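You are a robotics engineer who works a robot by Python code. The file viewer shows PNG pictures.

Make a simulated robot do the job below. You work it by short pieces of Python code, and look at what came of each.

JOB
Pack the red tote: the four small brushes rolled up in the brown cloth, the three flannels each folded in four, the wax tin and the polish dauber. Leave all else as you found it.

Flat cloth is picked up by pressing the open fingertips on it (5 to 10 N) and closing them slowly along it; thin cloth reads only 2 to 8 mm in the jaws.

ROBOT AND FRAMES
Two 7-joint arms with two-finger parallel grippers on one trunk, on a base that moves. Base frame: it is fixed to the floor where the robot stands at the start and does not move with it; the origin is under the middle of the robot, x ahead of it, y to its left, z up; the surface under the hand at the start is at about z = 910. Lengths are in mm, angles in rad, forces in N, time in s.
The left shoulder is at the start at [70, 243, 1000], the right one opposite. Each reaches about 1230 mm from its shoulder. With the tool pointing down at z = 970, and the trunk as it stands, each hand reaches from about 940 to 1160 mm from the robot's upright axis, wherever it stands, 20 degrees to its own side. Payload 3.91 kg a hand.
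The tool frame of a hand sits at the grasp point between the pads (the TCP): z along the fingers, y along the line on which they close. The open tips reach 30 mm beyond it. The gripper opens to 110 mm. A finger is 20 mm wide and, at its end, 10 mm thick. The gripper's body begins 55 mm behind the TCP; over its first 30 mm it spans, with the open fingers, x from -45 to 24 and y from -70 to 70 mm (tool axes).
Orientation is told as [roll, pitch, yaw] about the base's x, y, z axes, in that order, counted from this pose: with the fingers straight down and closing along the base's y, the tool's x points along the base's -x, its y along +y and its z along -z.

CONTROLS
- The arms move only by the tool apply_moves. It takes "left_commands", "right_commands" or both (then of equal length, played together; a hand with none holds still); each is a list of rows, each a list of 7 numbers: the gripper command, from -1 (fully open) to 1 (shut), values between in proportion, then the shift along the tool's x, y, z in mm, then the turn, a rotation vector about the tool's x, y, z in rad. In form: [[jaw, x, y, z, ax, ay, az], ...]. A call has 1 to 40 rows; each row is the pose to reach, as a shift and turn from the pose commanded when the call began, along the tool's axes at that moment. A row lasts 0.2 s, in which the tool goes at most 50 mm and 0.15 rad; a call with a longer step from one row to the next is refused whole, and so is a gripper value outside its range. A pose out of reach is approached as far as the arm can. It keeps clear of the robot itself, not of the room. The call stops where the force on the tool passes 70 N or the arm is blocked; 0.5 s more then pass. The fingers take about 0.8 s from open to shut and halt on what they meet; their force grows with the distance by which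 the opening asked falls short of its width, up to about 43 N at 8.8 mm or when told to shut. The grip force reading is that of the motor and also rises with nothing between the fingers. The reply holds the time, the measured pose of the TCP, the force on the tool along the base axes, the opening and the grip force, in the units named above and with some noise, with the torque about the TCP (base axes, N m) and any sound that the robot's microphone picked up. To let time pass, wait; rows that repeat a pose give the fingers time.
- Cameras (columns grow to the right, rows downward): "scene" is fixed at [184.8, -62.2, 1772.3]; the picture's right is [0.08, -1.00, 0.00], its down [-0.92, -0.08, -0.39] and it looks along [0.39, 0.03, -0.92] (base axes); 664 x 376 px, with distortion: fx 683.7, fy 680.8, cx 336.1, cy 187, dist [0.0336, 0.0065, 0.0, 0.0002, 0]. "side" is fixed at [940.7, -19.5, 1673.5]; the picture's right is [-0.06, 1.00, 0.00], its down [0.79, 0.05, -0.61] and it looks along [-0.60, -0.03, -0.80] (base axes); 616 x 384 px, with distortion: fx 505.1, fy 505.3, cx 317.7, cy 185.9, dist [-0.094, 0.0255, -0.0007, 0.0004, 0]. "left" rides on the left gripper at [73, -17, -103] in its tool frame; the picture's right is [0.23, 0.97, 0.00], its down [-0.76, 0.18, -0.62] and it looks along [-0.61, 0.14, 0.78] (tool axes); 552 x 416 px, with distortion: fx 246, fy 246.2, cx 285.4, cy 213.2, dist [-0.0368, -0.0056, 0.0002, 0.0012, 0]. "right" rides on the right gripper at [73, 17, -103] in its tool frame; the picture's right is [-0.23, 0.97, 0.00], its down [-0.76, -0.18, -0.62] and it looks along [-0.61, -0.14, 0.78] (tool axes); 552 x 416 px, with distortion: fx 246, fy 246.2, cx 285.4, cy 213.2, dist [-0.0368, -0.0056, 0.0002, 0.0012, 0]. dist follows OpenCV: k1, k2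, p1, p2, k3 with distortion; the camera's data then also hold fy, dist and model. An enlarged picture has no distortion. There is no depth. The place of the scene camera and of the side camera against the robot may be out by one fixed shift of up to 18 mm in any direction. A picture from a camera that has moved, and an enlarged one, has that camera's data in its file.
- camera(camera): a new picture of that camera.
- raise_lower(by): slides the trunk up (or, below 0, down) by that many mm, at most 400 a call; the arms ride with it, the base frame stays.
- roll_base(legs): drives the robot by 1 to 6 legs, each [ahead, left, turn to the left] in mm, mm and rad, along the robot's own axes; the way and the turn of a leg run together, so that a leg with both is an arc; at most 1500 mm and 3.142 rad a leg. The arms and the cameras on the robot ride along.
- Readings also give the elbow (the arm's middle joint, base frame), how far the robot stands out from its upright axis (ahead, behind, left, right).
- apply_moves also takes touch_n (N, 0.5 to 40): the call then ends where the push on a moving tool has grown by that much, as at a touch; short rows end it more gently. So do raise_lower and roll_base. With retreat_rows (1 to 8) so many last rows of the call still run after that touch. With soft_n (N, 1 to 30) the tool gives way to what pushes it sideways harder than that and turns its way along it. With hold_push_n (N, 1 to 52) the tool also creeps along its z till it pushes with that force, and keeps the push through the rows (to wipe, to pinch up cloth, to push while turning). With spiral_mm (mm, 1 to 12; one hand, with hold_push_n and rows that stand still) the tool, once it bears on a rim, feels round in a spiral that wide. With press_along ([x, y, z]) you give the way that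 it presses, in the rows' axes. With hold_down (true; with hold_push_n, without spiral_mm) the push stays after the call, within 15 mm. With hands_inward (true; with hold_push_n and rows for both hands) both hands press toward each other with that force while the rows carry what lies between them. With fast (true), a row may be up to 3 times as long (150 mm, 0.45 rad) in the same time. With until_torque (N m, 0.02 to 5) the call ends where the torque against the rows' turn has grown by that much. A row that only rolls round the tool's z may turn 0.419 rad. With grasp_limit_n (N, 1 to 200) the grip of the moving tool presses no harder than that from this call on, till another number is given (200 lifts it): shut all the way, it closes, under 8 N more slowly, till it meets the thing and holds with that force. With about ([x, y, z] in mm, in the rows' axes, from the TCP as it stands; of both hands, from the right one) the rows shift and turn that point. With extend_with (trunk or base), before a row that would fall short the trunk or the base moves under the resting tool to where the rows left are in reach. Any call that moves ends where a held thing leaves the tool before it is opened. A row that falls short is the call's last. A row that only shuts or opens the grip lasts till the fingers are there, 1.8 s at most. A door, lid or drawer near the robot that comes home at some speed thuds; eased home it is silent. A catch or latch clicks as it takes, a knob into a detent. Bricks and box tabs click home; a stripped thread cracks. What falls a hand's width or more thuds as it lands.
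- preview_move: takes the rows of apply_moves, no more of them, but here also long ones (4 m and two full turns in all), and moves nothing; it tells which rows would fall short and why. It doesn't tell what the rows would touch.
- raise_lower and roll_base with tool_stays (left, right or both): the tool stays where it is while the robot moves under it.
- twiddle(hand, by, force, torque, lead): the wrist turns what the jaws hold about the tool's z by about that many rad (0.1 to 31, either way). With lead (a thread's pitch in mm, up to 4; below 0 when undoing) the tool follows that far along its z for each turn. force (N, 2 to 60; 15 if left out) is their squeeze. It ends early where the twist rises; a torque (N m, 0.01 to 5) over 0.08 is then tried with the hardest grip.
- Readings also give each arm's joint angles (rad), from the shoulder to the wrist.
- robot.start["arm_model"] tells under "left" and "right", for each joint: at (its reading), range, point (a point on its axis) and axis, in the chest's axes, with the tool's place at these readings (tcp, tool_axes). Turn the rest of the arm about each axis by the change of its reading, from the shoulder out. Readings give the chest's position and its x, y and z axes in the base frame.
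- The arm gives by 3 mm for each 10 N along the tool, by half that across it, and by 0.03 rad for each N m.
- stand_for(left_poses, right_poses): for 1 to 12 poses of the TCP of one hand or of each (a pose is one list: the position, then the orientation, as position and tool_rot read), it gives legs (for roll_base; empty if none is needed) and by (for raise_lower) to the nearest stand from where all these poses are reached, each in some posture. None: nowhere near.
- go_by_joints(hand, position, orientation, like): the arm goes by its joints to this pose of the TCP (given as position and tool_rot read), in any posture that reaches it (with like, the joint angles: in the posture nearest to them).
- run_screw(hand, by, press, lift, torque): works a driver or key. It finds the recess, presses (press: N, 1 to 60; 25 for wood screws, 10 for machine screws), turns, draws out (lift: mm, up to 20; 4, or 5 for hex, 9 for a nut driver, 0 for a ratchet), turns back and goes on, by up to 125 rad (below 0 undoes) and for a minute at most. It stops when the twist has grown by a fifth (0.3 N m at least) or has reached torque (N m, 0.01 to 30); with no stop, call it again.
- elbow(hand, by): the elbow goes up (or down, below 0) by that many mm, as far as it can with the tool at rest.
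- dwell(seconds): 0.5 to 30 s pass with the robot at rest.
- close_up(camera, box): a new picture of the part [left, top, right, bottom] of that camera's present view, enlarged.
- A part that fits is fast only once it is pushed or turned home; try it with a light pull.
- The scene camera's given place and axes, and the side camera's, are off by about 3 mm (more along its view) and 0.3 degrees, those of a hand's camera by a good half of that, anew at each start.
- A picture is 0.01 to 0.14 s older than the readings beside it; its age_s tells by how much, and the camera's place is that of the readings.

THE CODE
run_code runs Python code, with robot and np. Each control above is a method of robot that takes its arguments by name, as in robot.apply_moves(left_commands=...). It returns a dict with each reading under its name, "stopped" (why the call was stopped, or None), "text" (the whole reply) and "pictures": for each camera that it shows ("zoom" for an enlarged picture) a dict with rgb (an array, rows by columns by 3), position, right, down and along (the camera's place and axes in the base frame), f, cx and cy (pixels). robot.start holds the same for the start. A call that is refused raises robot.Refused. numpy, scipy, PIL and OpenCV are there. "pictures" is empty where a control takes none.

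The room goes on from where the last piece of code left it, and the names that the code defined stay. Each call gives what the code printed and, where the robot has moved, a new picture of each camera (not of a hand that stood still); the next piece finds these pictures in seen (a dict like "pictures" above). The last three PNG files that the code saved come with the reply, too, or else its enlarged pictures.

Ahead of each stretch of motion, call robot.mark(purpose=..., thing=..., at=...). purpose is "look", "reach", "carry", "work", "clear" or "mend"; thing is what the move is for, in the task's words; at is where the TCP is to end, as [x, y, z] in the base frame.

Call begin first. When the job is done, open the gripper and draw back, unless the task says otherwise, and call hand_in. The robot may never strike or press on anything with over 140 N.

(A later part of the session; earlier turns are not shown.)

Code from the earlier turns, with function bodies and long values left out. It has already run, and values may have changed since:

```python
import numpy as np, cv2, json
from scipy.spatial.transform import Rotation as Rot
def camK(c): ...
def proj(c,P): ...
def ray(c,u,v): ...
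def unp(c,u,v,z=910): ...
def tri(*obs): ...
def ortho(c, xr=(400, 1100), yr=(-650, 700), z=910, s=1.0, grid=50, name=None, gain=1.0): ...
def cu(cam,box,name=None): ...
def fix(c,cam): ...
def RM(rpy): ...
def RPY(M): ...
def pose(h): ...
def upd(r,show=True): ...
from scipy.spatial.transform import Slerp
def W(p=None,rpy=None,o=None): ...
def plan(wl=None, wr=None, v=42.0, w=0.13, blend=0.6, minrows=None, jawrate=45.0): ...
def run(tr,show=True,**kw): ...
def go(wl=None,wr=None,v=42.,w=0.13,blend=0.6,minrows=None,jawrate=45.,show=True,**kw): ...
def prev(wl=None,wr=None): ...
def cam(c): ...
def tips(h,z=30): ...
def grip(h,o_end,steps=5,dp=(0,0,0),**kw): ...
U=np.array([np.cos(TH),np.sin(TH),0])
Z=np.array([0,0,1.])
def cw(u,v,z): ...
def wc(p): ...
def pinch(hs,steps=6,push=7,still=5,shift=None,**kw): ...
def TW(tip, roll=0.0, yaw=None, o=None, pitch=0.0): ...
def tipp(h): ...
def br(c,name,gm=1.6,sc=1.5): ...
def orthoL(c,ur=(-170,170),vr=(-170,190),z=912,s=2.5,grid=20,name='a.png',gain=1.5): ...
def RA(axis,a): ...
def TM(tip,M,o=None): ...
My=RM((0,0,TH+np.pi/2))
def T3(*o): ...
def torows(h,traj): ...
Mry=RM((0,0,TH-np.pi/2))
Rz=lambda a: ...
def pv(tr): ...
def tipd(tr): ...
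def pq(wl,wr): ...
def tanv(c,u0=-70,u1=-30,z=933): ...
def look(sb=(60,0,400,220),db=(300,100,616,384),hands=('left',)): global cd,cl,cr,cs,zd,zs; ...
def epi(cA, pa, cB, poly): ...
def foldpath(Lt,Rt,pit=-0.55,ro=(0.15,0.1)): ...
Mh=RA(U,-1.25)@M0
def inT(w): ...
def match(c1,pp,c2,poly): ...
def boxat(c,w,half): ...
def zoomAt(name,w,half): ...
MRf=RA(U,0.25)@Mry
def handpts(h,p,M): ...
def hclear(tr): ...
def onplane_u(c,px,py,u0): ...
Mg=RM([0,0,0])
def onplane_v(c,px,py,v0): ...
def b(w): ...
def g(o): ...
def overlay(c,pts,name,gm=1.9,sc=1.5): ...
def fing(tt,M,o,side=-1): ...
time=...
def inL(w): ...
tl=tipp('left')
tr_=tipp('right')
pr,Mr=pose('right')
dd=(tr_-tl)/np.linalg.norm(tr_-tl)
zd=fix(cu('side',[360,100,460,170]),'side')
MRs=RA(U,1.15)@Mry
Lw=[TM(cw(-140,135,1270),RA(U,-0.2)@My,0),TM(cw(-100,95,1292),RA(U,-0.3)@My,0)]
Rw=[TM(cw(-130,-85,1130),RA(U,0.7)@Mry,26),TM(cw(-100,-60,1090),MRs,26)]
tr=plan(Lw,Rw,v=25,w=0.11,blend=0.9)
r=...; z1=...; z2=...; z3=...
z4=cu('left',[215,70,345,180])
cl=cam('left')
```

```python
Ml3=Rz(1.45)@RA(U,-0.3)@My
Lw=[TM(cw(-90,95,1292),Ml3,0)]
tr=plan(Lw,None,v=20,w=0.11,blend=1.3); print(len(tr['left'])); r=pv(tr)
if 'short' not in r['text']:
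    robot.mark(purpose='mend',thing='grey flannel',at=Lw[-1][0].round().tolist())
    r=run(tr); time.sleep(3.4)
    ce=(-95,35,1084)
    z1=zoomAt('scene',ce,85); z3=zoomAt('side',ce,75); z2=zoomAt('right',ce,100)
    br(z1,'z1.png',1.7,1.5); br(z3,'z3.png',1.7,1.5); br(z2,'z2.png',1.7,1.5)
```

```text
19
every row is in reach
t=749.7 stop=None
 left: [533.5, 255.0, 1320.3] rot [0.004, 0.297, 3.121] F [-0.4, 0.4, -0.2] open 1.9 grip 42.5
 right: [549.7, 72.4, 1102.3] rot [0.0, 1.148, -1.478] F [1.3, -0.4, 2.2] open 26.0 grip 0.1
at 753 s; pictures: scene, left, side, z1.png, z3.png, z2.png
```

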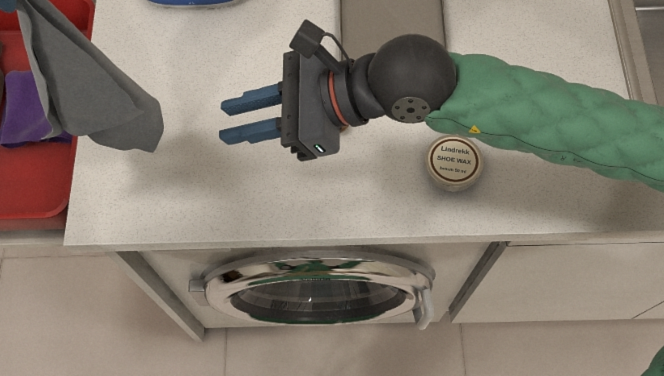

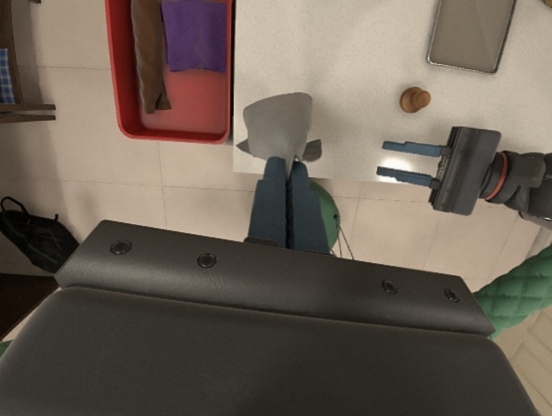

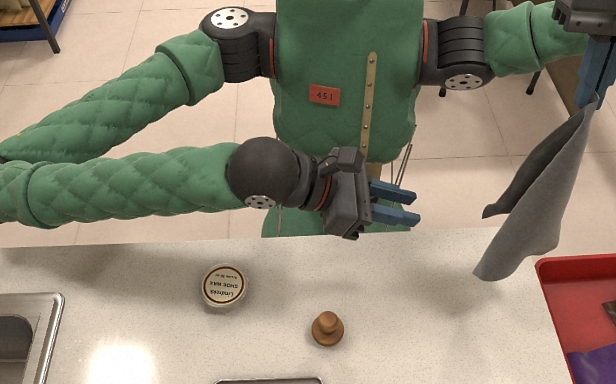

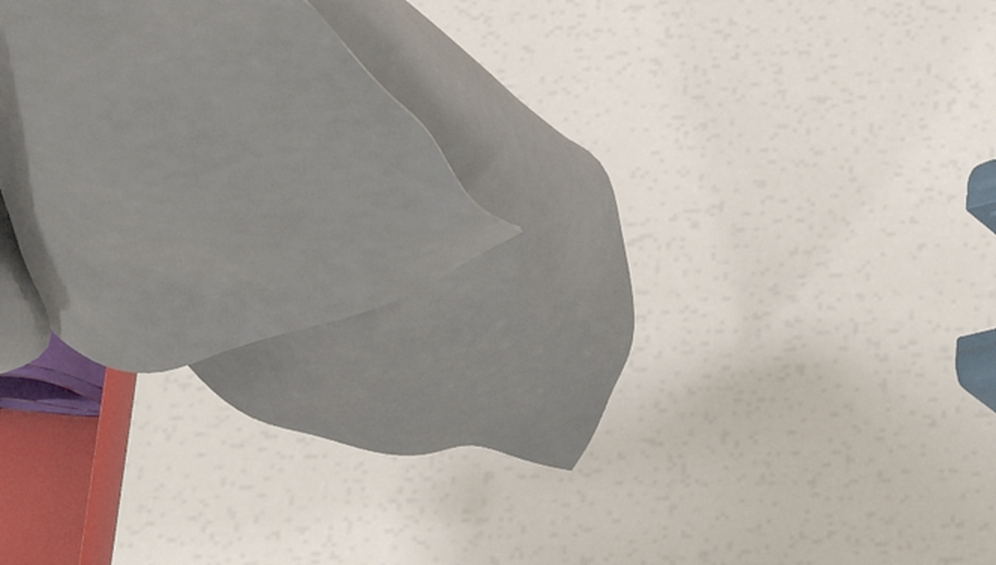

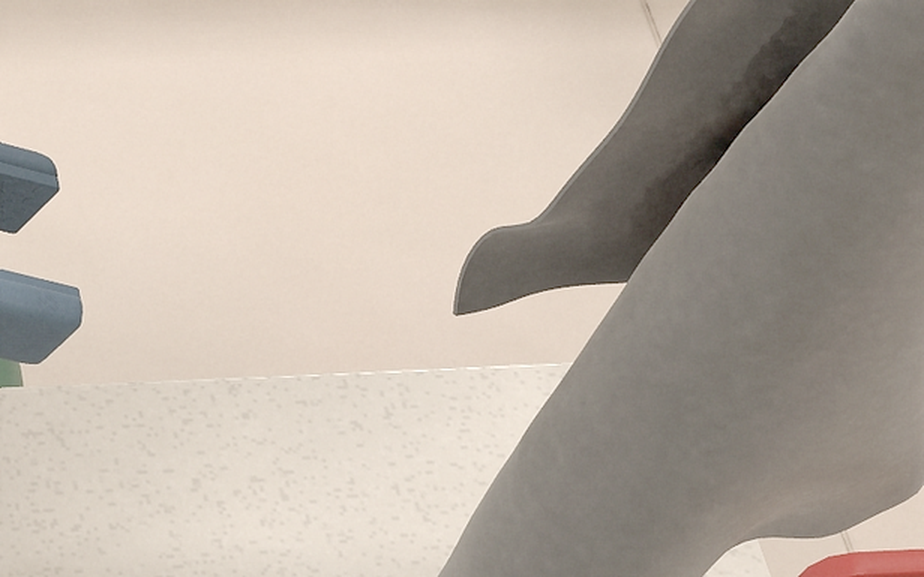

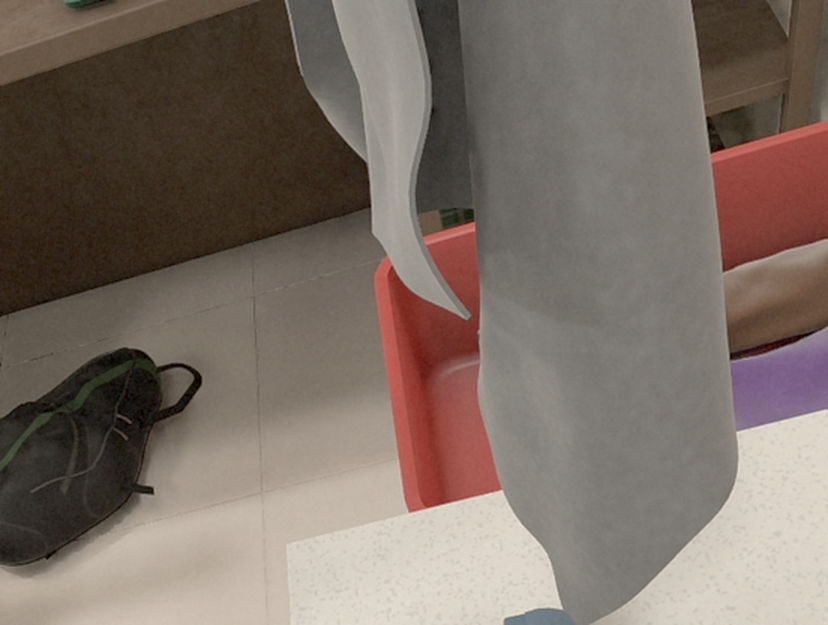

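```python
w_,r_=T3((z1,521/1.5,229/1.5),(z2,468/1.5,318/1.5),(z3,455/1.5,315/1.5)); Ca=cw(*w_)
pr,Mr=pose('right'); tr_=tipp('right')
def inR(w): return np.round(Mr.T@(cw(*w)-tr_),1)
print(w_,r_,inR(w_)); w2,r2=T3((z1,521/1.5,229/1.5),(z2,468/1.5,318/1.5)); print(w2,r2,inR(w2))
for q in ((440,280),(418,235),(413,195),(428,110)):
    m=match(z2,q,z3,[(455,315),(460,275),(475,240),(500,226),(535,222),(570,175),(630,105),(690,0)]); print('up',m[0],m[1],inR(m[0]))
for q in ((430,300),(400,278),(374,232)):
    m=match(z2,q,z3,[(455,315),(500,305),(550,288),(628,282)]); print('low',m[0],m[1],inR(m[0]))
```

```text
[ -84.6   30.8 1087.3] [0.6 1.  0.9] [34.9 15.2 84.1]
[ -84.    31.  1086.3] [0.6 0.6] [34.  15.8 84.7]
up [ -88.4   30.9 1095. ] [0. 0.] [41.9 11.4 81. ]
up [ -90.7   31.3 1104.2] [0.1 0.1] [50.5  9.1 77.6]
up [ -90.    30.7 1111.5] [0. 0.] [56.9  9.8 74. ]
up [ -84.6   31.  1123.7] [0. 0.] [68.2 15.2 69.3]
low [ -91.7   45.9 1082. ] [0. 0.] [ 36.2   8.1 100. ]
low [ -97.6   60.6 1079.2] [0. 0.] [ 39.7   2.1 114.5]
low [-101.    79.7 1078.3] [1.7 1.7] [ 46.7  -1.3 132.3]
at 753 s; pictures: none, as the robot has not moved
```

```python
def frame_from(zdir,xdir):
    z=np.array(zdir,float); z/=np.linalg.norm(z); x=np.array(xdir,float); x-=z*(x@z); x/=np.linalg.norm(x); return np.array([x,np.cross(z,x),z]).T
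Mn=Mr@frame_from((4,-11,30),(16,-4,-7))
Rw=[TM(Ca+Mn@np.array([6,-2,-28.]),Mn,24),TM(Ca+Mn@np.array([6,-2,16.]),Mn,24),TM(Ca+Mn@np.array([6,-2,16.]),Mn,0)]
tr=plan(None,Rw,v=[28,16,10],w=0.12,minrows=[1,2,3],blend=0.35); r=pv(tr)
if 'short' not in r['text']:
    robot.mark(purpose='mend',thing='grey flannel',at=Rw[-1][0].round().tolist())
    r=run(tr,grasp_limit_n=200)
    z1=zoomAt('scene',wc(Ca),60); z2=zoomAt('right',wc(Ca),80); br(z1,'z1.png',1.7,1.2); br(z2,'z2.png',1.7,1.2)
```

```text
every row is in reach
t=754.8 stop=stopped in row 4 (right hand): the arm was blocked (forearm on something outside); the commanded pose is now the measured one
 left: [532.4, 255.6, 1321.0] rot [0.004, 0.297, 3.121] F [0.1, 0.4, -0.1] open 1.9 grip 42.9
 right: [560.3, 100.3, 1105.9] rot [0.215, 1.209, -1.101] F [1.4, 0.0, 2.8] open 26.0 grip 0.1
at 755 s; pictures: scene, right, side, z1.png, z2.png
```

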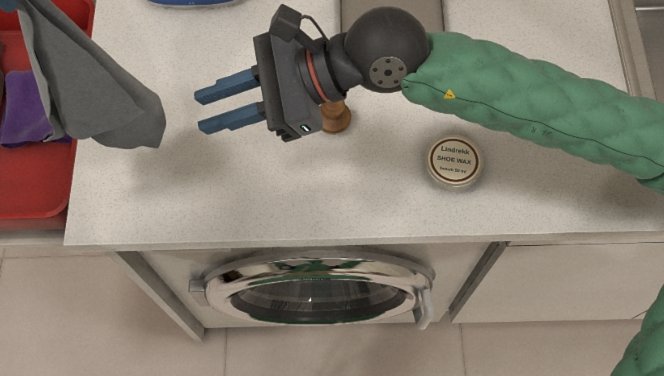

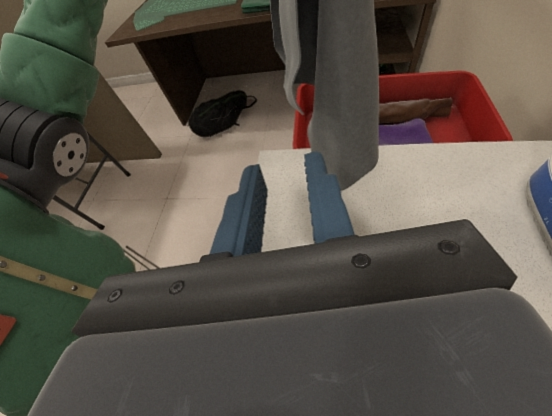

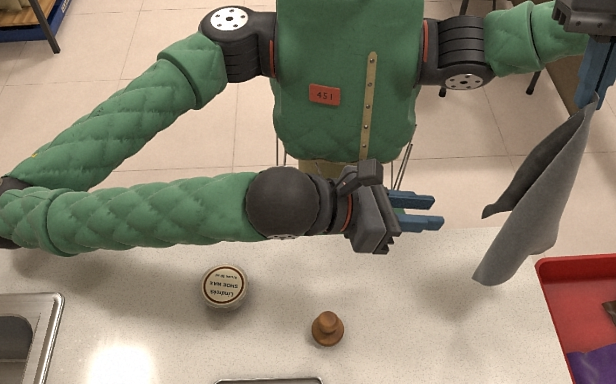

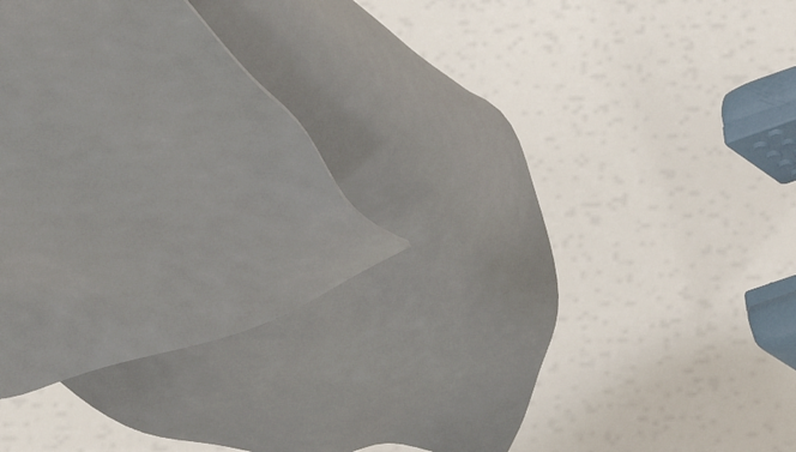

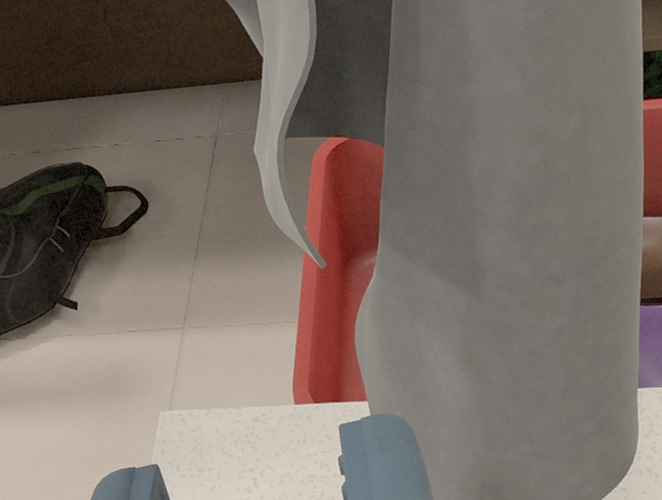

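```python
print(r['text']); print({k_:v_ for k_,v_ in r.items() if 'elbow' in k_ or 'chest' in k_})
print(wc(np.array(r['right_elbow'])) if 'right_elbow' in r else None)
```

```text
time_s: 754.8
left_position: [532.4, 255.6, 1321.0]
left_tool_rot: [0.004, 0.297, 3.121]
left_contact_force: [0.1, 0.4, -0.1]
left_ft_torque: [-0.03, 0.03, -0.06]
left_opening: 1.9
left_finger_force: 42.9
left_joint angles: [2.712, 0.923, -1.864, 1.958, -0.967, 1.742, 0.993]
left_elbow: [227.0, 653.0, 1318.0]
right_position: [560.3, 100.3, 1105.9]
right_tool_rot: [0.215, 1.209, -1.101]
right_contact_force: [1.4, 0.0, 2.8]
right_ft_torque: [-0.37, -0.01, 0.15]
right_opening: 26.0
right_finger_force: 0.1
right_joint angles: [1.548, 0.644, -1.173, 2.112, -0.949, 0.754, -0.524]
right_elbow: [523.0, -539.0, 1005.0]
right joints allow a turn about the tool's z of: [5.236, -2.618]
the right forearm leant on something, up to 42 N
trunk travel left (down, up): [-446.0, 494.0]
robot x, y, heading: [0.1, -3.2, 0.003]
stands out: [660.0, 270.0, 740.0, 630.0]
chest position: [7.4, 1.5, 1000.0]
chest axes: [[1.0, 0.0003, -0.0074], [-0.0003, 1.0, -0.0014], [0.0074, 0.0014, 1.0]]
stops so far: 1
stopped in row 4 (right hand): the arm was blocked (forearm on something outside); the commanded pose is now the measured one
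{'left_elbow': [227.0, 653.0, 1318.0], 'right_elbow': [523.0, -539.0, 1005.0], 'chest position': [7.4, 1.5, 1000.0], 'chest axes': [[1.0, 0.0003, -0.0074], [-0.0003, 1.0, -0.0014], [0.0074, 0.0014, 1.0]]}
[-184.6 -693.6 1005. ]
at 755 s; pictures: none, as the robot has not moved
```

```python
robot.mark(purpose='mend',thing='grey flannel',at=pose('right')[0].round().tolist())
r=robot.elbow(hand='right',by=160); upd(r); print(r['right_elbow'])
tr=plan(None,Rw,v=[28,16,10],w=0.12,minrows=[1,2,3],blend=0.35); r0=pv(tr)
if 'short' not in r0['text'] and r['right_elbow'][2]>1100:
    robot.mark(purpose='mend',thing='grey flannel',at=Rw[-1][0].round().tolist())
    r=run(tr,grasp_limit_n=200); print(r['right_elbow'])
    z1=zoomAt('scene',wc(Ca),60); z2=zoomAt('right',wc(Ca),80); br(z1,'z1.png',1.7,1.2); br(z2,'z2.png',1.7,1.2)
```

```text
t=757.2 stop=None
 left: [533.4, 255.0, 1320.5] rot [0.004, 0.297, 3.121] F [0.0, 0.2, -0.1] open 1.9 grip 43.4
 right: [561.1, 99.7, 1105.4] rot [0.213, 1.21, -1.103] F [1.4, -0.3, 2.7] open 26.0 grip 0.1
[477.0, -561.0, 1165.0]
every row is in reach
t=764.7 stop=None
 left: [533.1, 255.2, 1320.6] rot [0.004, 0.297, 3.121] F [-0.4, 0.6, 0.0] open 1.9 grip 43.0
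 right: [555.2, 179.7, 1096.5] rot [0.634, 1.229, -0.452] F [1.2, 0.5, 3.2] open 1.8 grip 42.9
[548.0, -478.0, 1101.0]
at 765 s; pictures: scene, right, side, z1.png, z2.png
```

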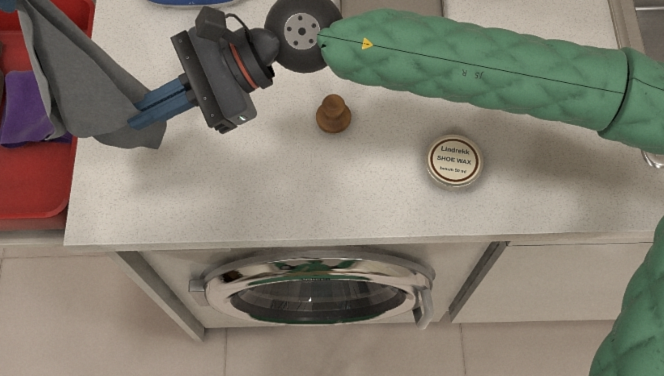

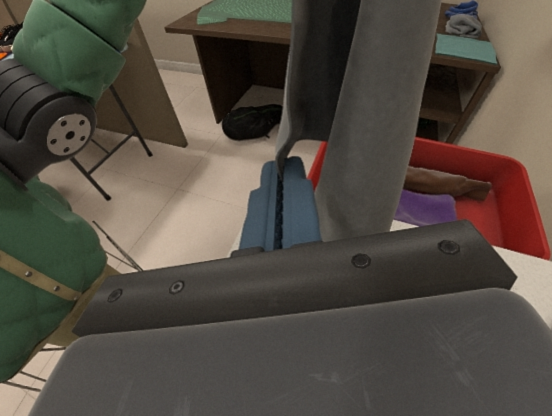

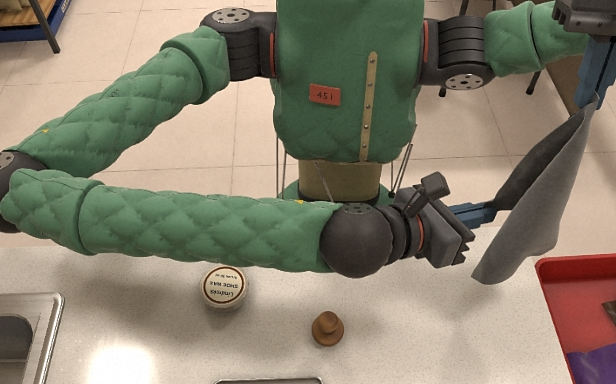

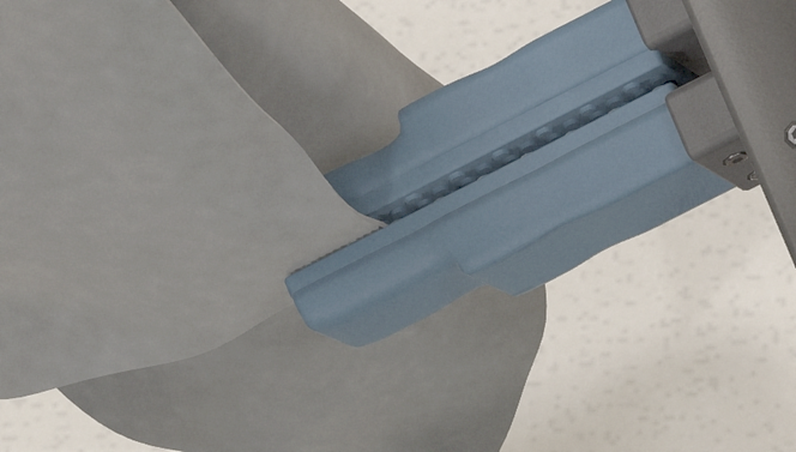

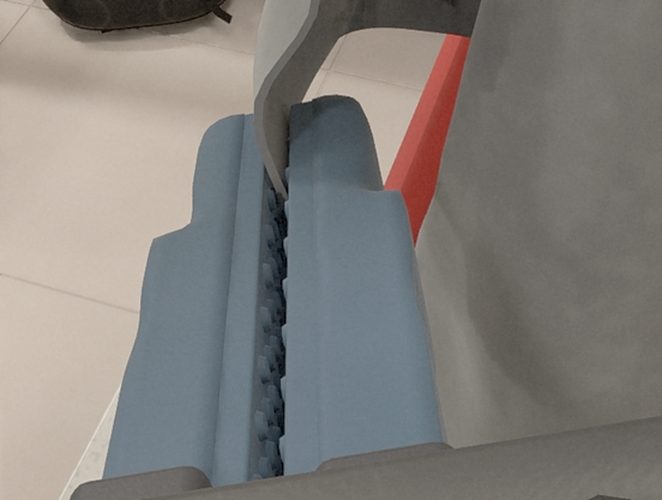

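```python
Lw=[TM(cw(-145,130,1262),Rz(0.7)@RA(U,-0.05)@My,0),TM(cw(-205,183,1195),RA(U,0.15)@My,0)]
Rw=[TM(cw(-135,-15,1135),Rz(0.2)@RA(U,0.7)@Mry,0),TM(cw(-205,-61,1195),MRf,0)]
tr=plan(Lw,Rw,v=32,w=0.12); print(len(tr['left']),tipd(tr),hclear(tr)); r=pv(tr)
if 'short' not in r['text'] and hclear(tr).min()>20:
    robot.mark(purpose='work',thing='grey flannel',at=Lw[-1][0].round().tolist())
    r=run(tr); print(r['right_elbow'],r['left_elbow'])
    zd=fix(cu('side',[380,60,616,230]),'side'); br(zd,'zd.png',1.8,1.5)
    zs=fix(cu('scene',[0,120,270,273]),'scene'); br(zs,'zs.png',1.8,1.5)
```

```text
16 [208. 204. 198. 193. 190. 189. 190. 191. 193. 195. 200. 208. 219. 232.
 242. 244.] [158. 155. 151. 149. 138. 130. 125. 122. 114.  98.  84.  76.  75.  71.
  70.  70.]
every row is in reach
t=768.5 stop=None
 left: [419.9, 327.6, 1225.0] rot [0.002, -0.15, 1.665] F [0.1, 0.2, -0.3] open 1.9 grip 43.4
 right: [443.4, 81.2, 1223.9] rot [0.002, 0.251, -1.471] F [-0.1, -0.9, -0.2] open 1.8 grip 43.7
[306.0, -450.0, 1442.0] [195.0, 711.0, 1243.0]
at 769 s; pictures: scene, right, left, side, zd.png, zs.png
```

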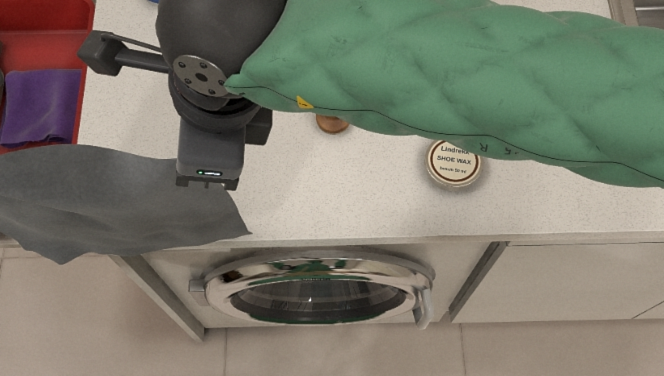

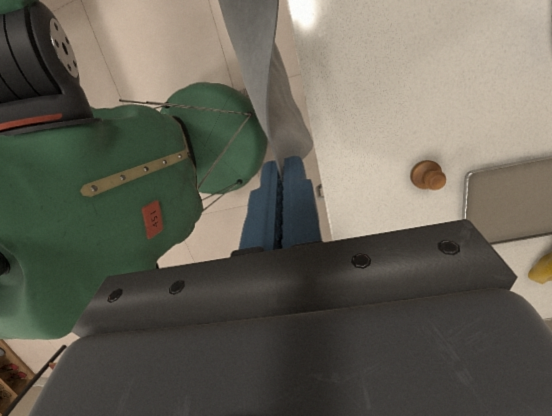

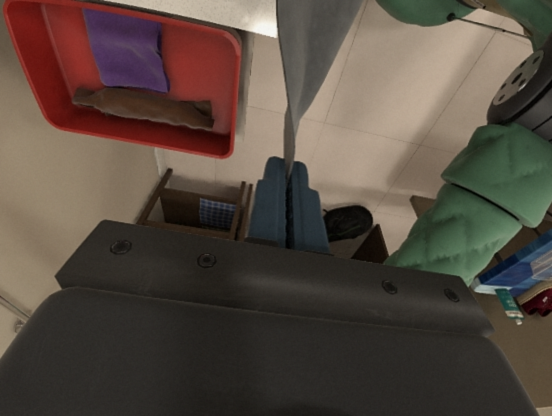

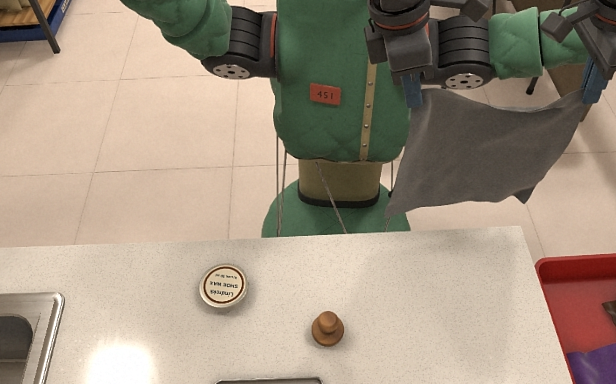

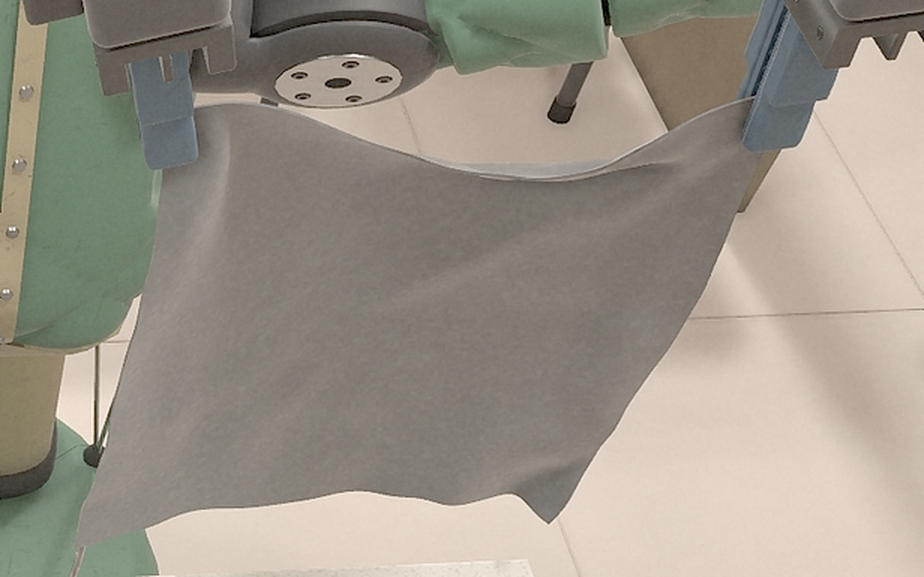

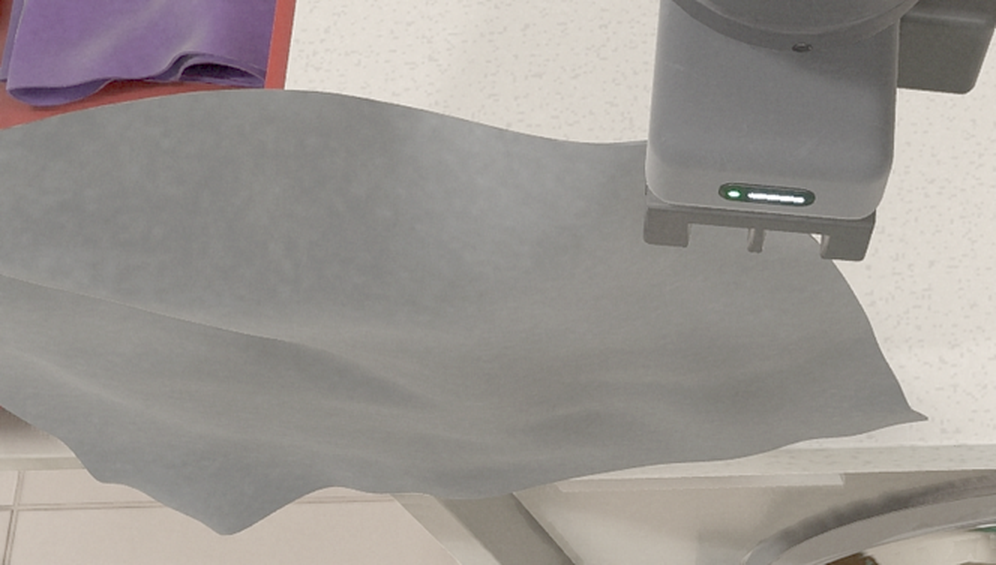

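```python
print(T3((zd,78/1.5,547/1.5),(zs,927/1.5,418/1.5)), T3((zd,550/1.5,523/1.5),(zs,100/1.5,482/1.5)), T3((zd,550/1.5,523/1.5),(zs,232/1.5,533/1.5)))
for q in ((780,152),(742,210),(690,320),(625,410),(580,475),(162,170),(150,270),(115,410)):
    print(q,onplane_u(zd,q[0]/1.5,q[1]/1.5,-207))
```

```text
(array([-180.7,  -78. ,  939.9]), array([1.5, 1.5])) (array([-198.5,  198.5,  925.7]), array([12.5, 12.5])) (array([-206.7,  182.6,  906.3]), array([10.7, 10.7]))
(780, 152) [-207.   197.1 1187.7]
(742, 210) [-207.   195.8 1153.3]
(690, 320) [-207.   202.7 1079.6]
(625, 410) [-207.   197.5 1010.4]
(580, 475) [-207.   194.4  954. ]
(162, 170) [-207.   -64.9 1186.9]
(150, 270) [-207.   -61.1 1125.3]
(115, 410) [-207.   -63.9 1023.2]
at 769 s; pictures: none, as the robot has not moved
```

```python
path=[(-214,1130),(-150,1118),(-40,1075),(70,1030)]
Lw=[TM(cw(u,186,z),RA(U,a)@My,0) for (u,z),a in zip(path,(0.1,0.08,0.05,0.05))]
Rw=[TM(cw(u,-64,z),RA(U,a)@Mry,0) for (u,z),a in zip(path,(0.2,0.18,0.15,0.1))]
tr=plan(Lw,Rw,v=32); print(len(tr['left']),tipd(tr)); r=pv(tr)
if 'short' not in r['text']:
    robot.mark(purpose='work',thing='grey flannel',at=Lw[-1][0].round().tolist())
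    r=run(tr); print(r['right_elbow'],r['left_elbow'])
    zs=fix(cu('scene',[0,30,360,234]),'scene'); zd=fix(cu('side',[340,180,616,384]),'side')
    orthoL(zs,(-170,110),(-110,230),912,2.5,20,'a.png',1.8); br(zd,'zd.png',1.8,1.5)
```

```text
14 [245. 247. 249. 250. 250. 250. 250. 250. 250. 250. 250. 250. 250. 250.]
every row is in reach
t=774.0 stop=None
 left: [694.5, 359.7, 1060.6] rot [-0.003, -0.056, 1.669] F [0.0, 0.4, 0.2] open 1.9 grip 43.1
 right: [718.4, 108.8, 1060.2] rot [-0.002, 0.105, -1.482] F [-0.4, -0.7, -0.2] open 1.8 grip 43.4
[463.0, -338.0, 1361.0] [315.0, 680.0, 1207.0]
at 774 s; pictures: scene, right, left, side, a.png, zd.png
```

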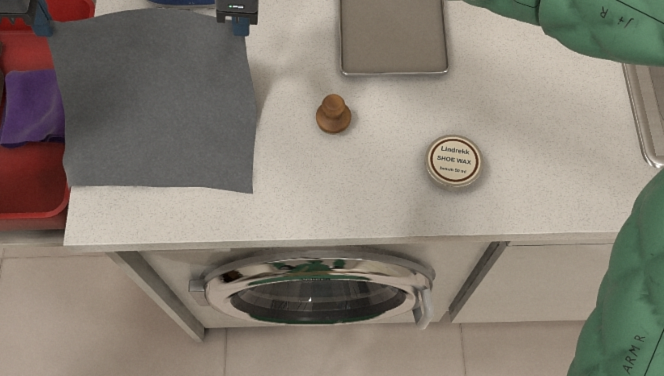

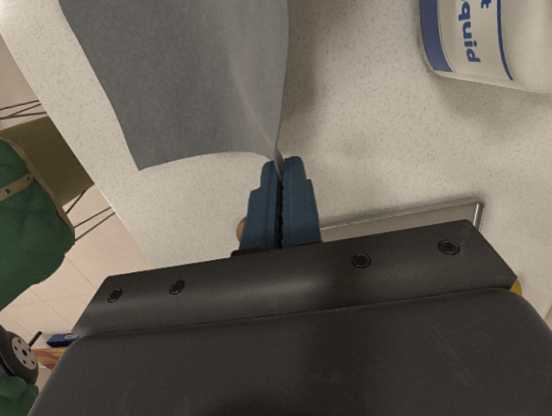

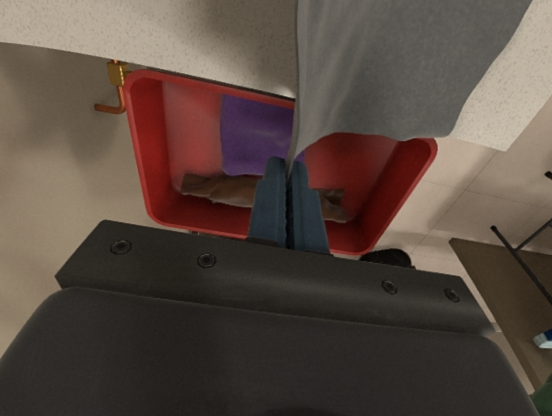

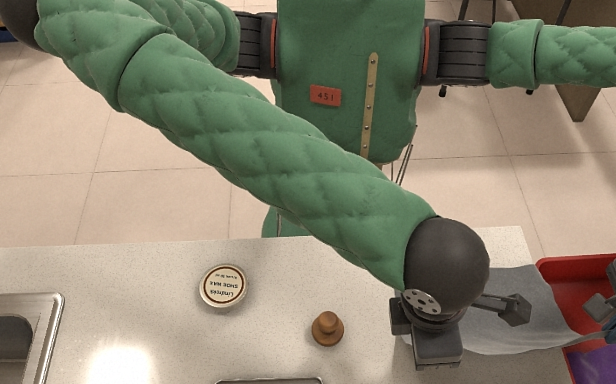

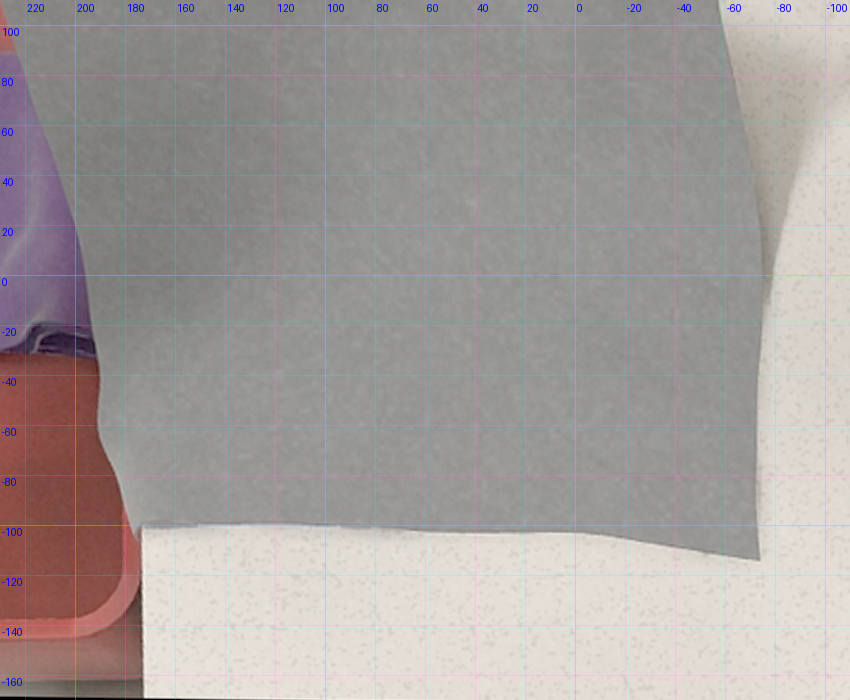

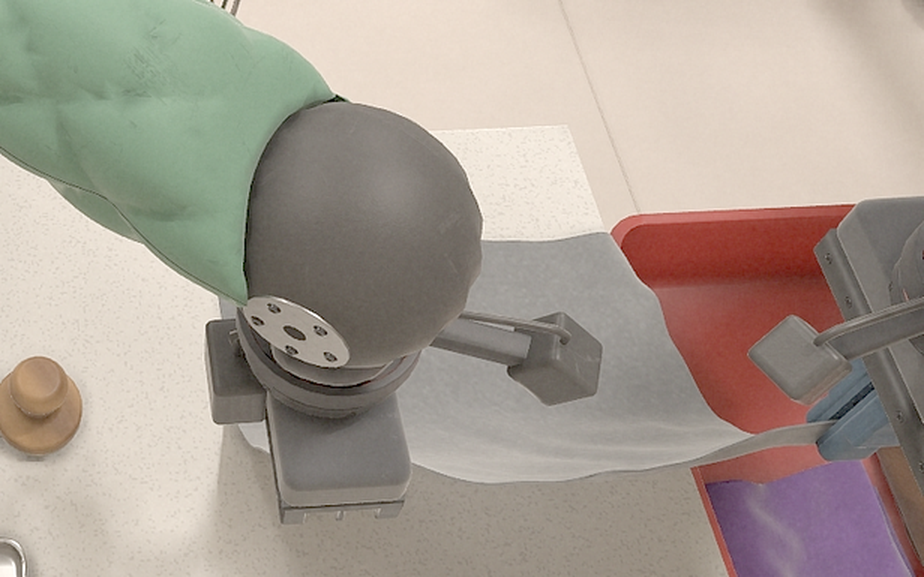

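```python
Lw,Rw=foldpath((-81,185,923),(-93,-65,923),pit=-0.36,ro=(0.03,0.05))
tr=plan(Lw,Rw,v=28); print(len(tr['left']),tipd(tr),hclear(tr)); r=pv(tr)
if 'short' not in r['text']:
    robot.mark(purpose='work',thing='grey flannel',at=Lw[-1][0].round().tolist())
    r=run(tr); print(r['right_elbow'],r['left_elbow'])
    zs=fix(cu('scene',[0,40,360,244]),'scene'); zd=fix(cu('side',[340,180,616,384]),'side')
    orthoL(zs,(-170,90),(-110,230),912,2.5,20,'a.png',1.8); br(zd,'zd.png',1.8,1.5)
```

```text
11 [251. 250. 250. 250. 250. 250. 250. 250. 250. 250. 250.] [71. 71. 69. 68. 68. 68. 68. 68. 68. 69. 69.]
every row is in reach
t=776.7 stop=None
 left: [532.6, 343.5, 951.0] rot [-0.356, -0.023, 1.676] F [-0.2, 0.5, 0.3] open 1.9 grip 43.2
 right: [544.2, 90.9, 950.4] rot [0.363, 0.045, -1.456] F [0.3, -0.5, -0.6] open 1.8 grip 43.2
[369.0, -303.0, 1448.0] [203.0, 757.0, 1107.0]
at 777 s; pictures: scene, right, left, side, a.png, zd.png
```

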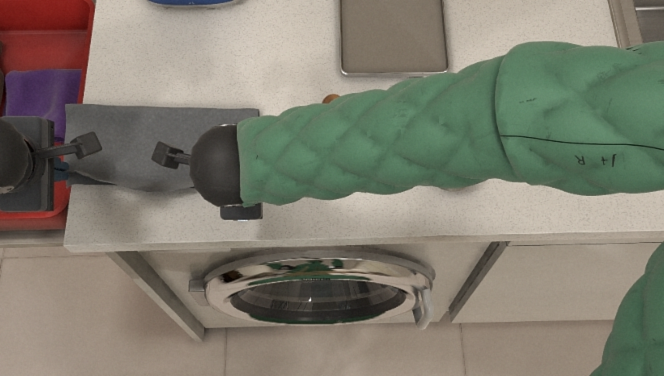

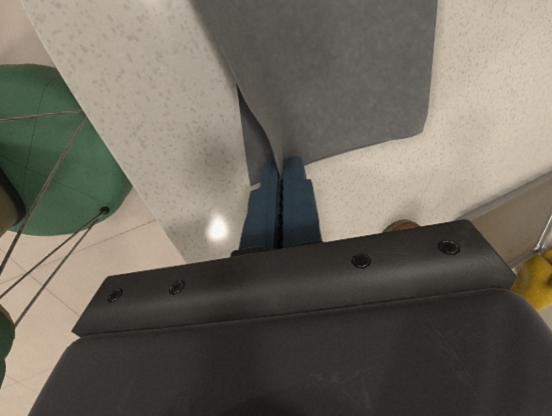

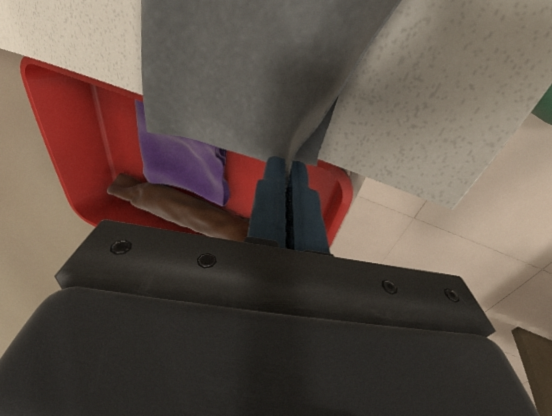

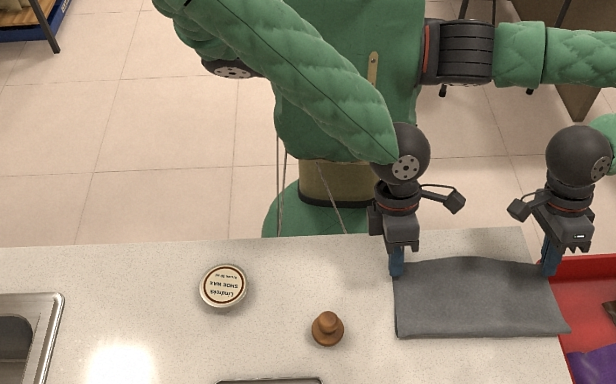

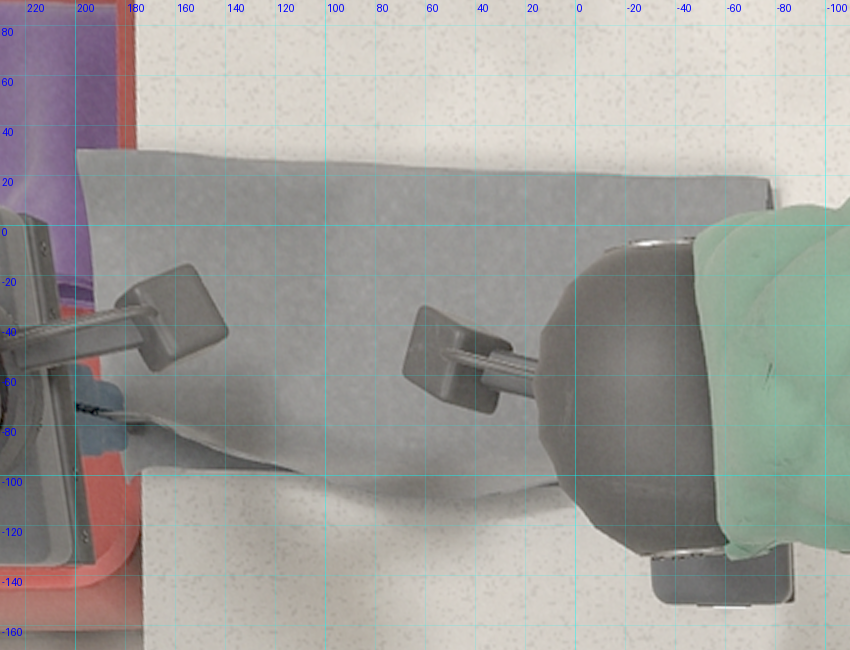

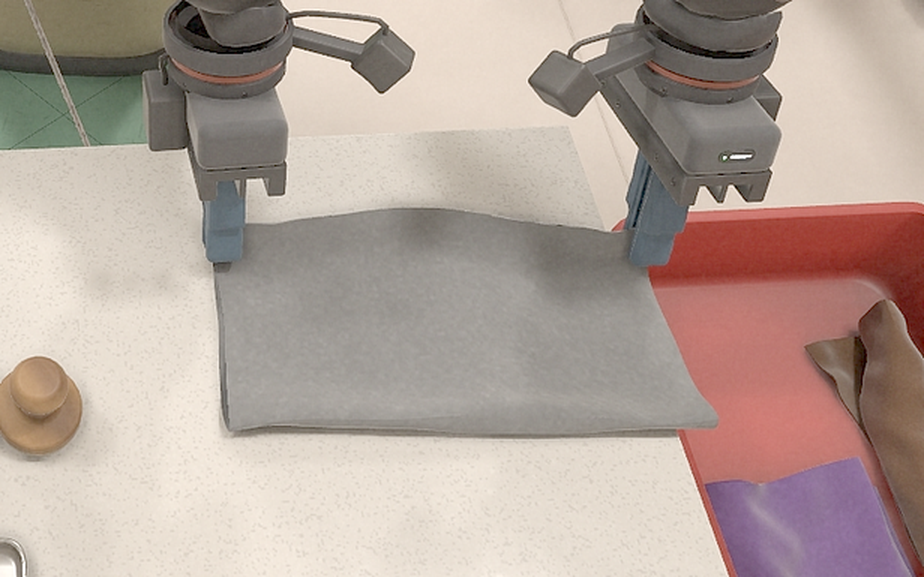

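```python
pl,Ml=pose('left'); pr,Mr=pose('right'); tl=tipp('left'); trr=tipp('right')
back=-26*U+22*Z
Mmid=Slerp([0,1],Rot.from_matrix([Ml,Mh]))([0.45]).as_matrix()[0]
Lw=[TM(tl,Ml,18),TM(tl+back,Ml,18),TM(cw(-90,235,985),Mmid,24),TM(cw(-36,245,935),Mh,33),TM(cw(-36,225,907),Mh,35)]
Mm1=Slerp([0,1],Rot.from_matrix([Mr,Mg]))([0.45,0.9]).as_matrix()
Rw=[TM(trr,Mr,18),TM(trr+back,Mr,18),TM(cw(-40,-160,1060),Mm1[0],24),TM([830,-190,1075],Mm1[1],40),TM([900,-230,1060],Mg,50)]
tr=plan(Lw,Rw,v=[30,20,35,38,25],w=0.13,minrows=[2,1.5,1,1,1],blend=0.45); print(len(tr['left'])); r=pv(tr)
if 'short' not in r['text']:
    robot.mark(purpose='reach',thing='grey flannel',at=Lw[-1][0].round().tolist())
    r=run(tr); print(r['right_elbow'],r['left_elbow'])
    zs=fix(cu('scene',[0,40,360,244]),'scene'); z4=cu('left',[200,20,400,240]); zy=zoomAt('right',wc(np.array([1000,-230,930.])),85)
    orthoL(zs,(-170,90),(-110,230),912,2.5,20,'a.png',1.8); br(z4,'z4.png',1.9,1.5); br(zy,'zy.png',1.6,1.5)
```

```text
23
every row is in reach
t=782.0 stop=None
 left: [580.9, 418.2, 917.2] rot [-1.251, -0.002, 0.091] F [0.2, 0.4, 0.7] open 33.7 grip 0.2
 right: [899.0, -229.3, 1091.7] rot [-0.003, 0.0, -0.002] F [-0.7, -0.4, -0.5] open 49.7 grip 0.1
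[474.0, -508.0, 1246.0] [93.0, 784.0, 989.0]
at 782 s; pictures: scene, right, left, side, a.png, z4.png, zy.png
```

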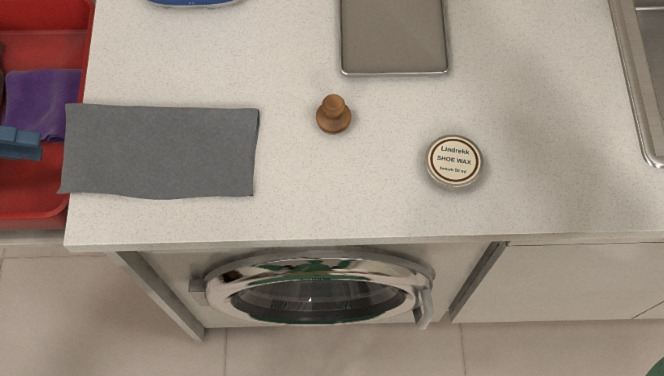

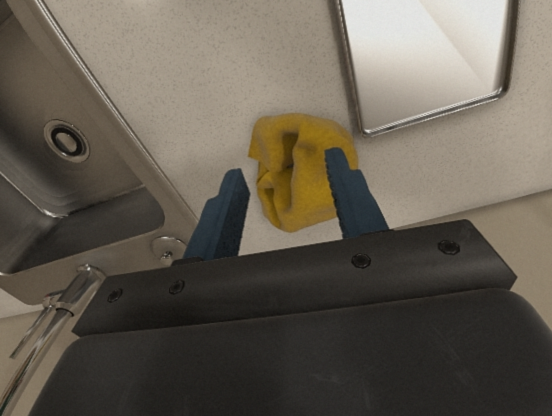

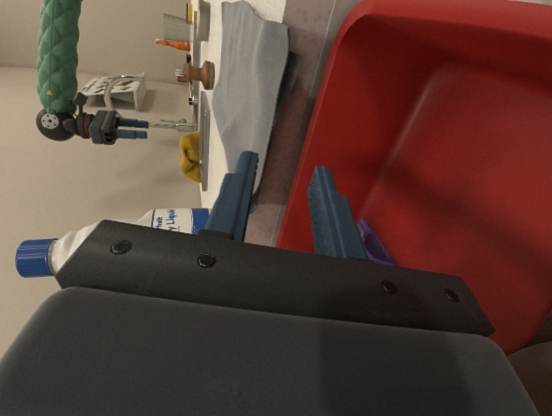

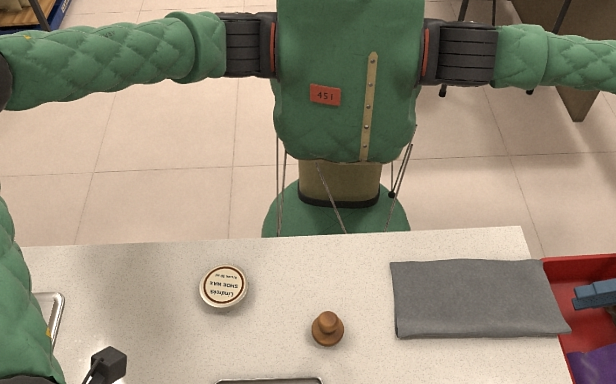

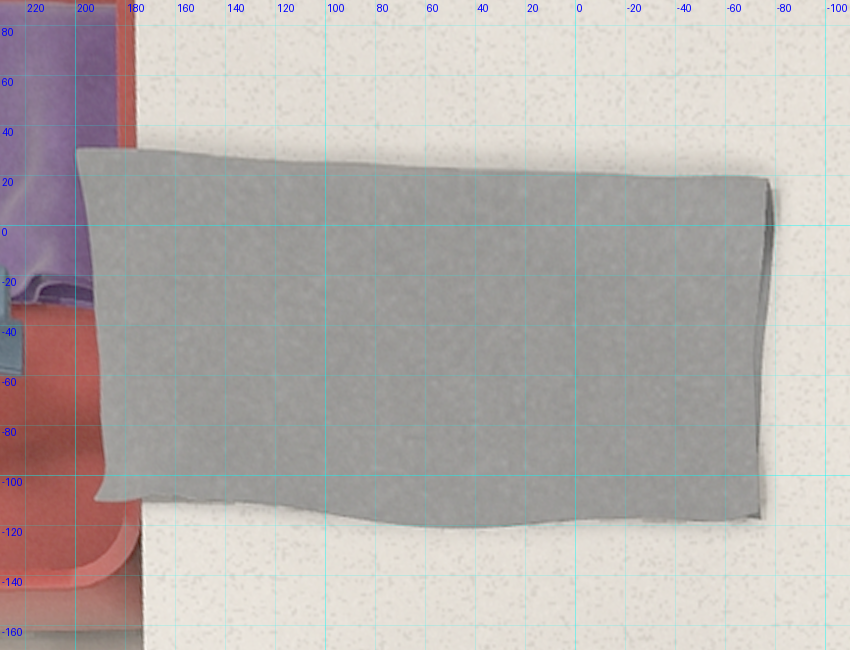

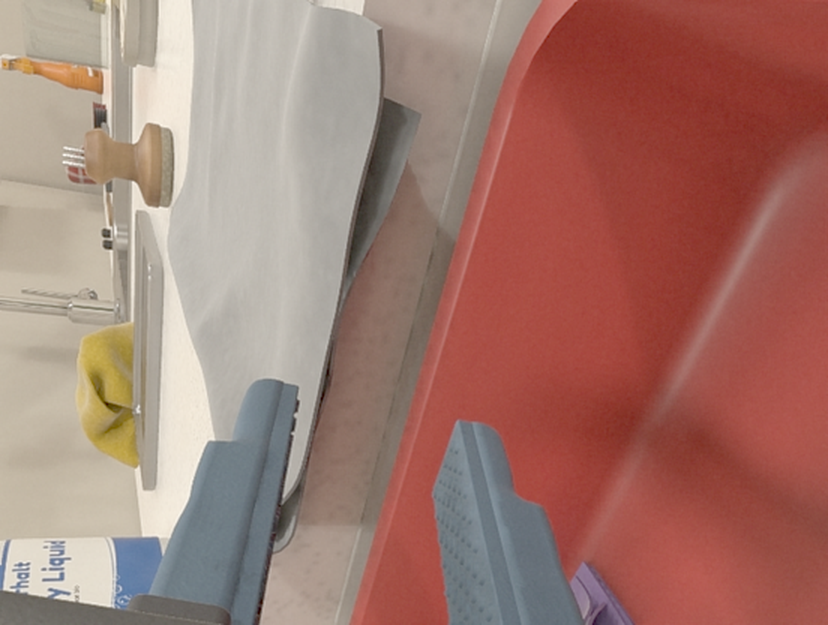

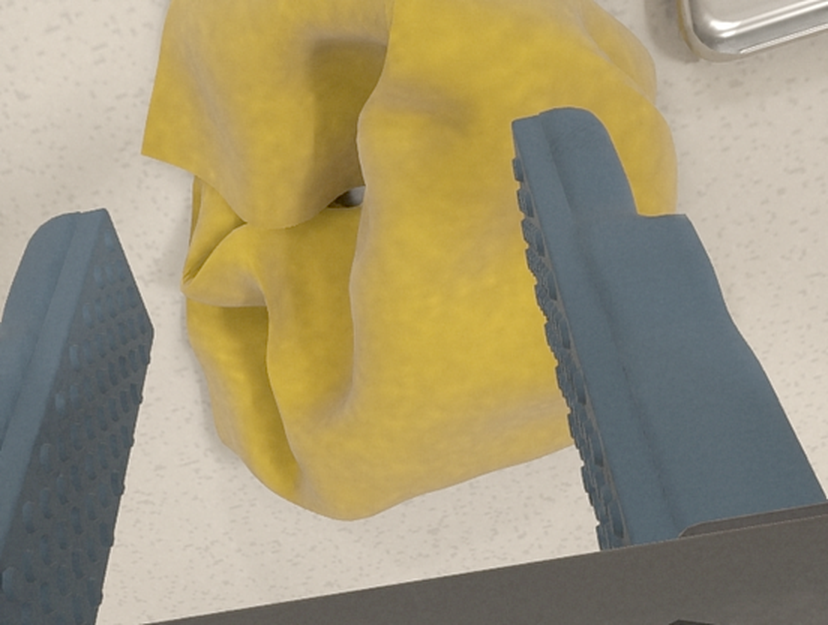

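```python
Lw=[TM(cw(-38,200,908),Mh,33),TM(cw(-38,176.5,908),Mh,33),TM(cw(-38,179.5,917),Mh,0)]
tr=plan(Lw,None,v=[18,12,8],minrows=[1,2,4],blend=0.3); print(len(tr['left']))
robot.mark(purpose='reach',thing='grey flannel',at=Lw[-1][0].round().tolist())
r=run(tr)
z4=cu('left',[200,20,400,220]); br(z4,'z4.png',1.9,1.5)
```

```text
9
t=784.2 stop=None
 left: [583.6, 372.1, 925.3] rot [-1.251, 0.0, 0.096] F [0.2, 0.5, 0.7] open 2.6 grip 42.6
 right: [899.6, -229.0, 1090.9] rot [-0.003, 0.0, -0.002] F [-0.5, -0.2, -0.6] open 49.7 grip 0.1
at 784 s; pictures: scene, left, side, z4.png
```

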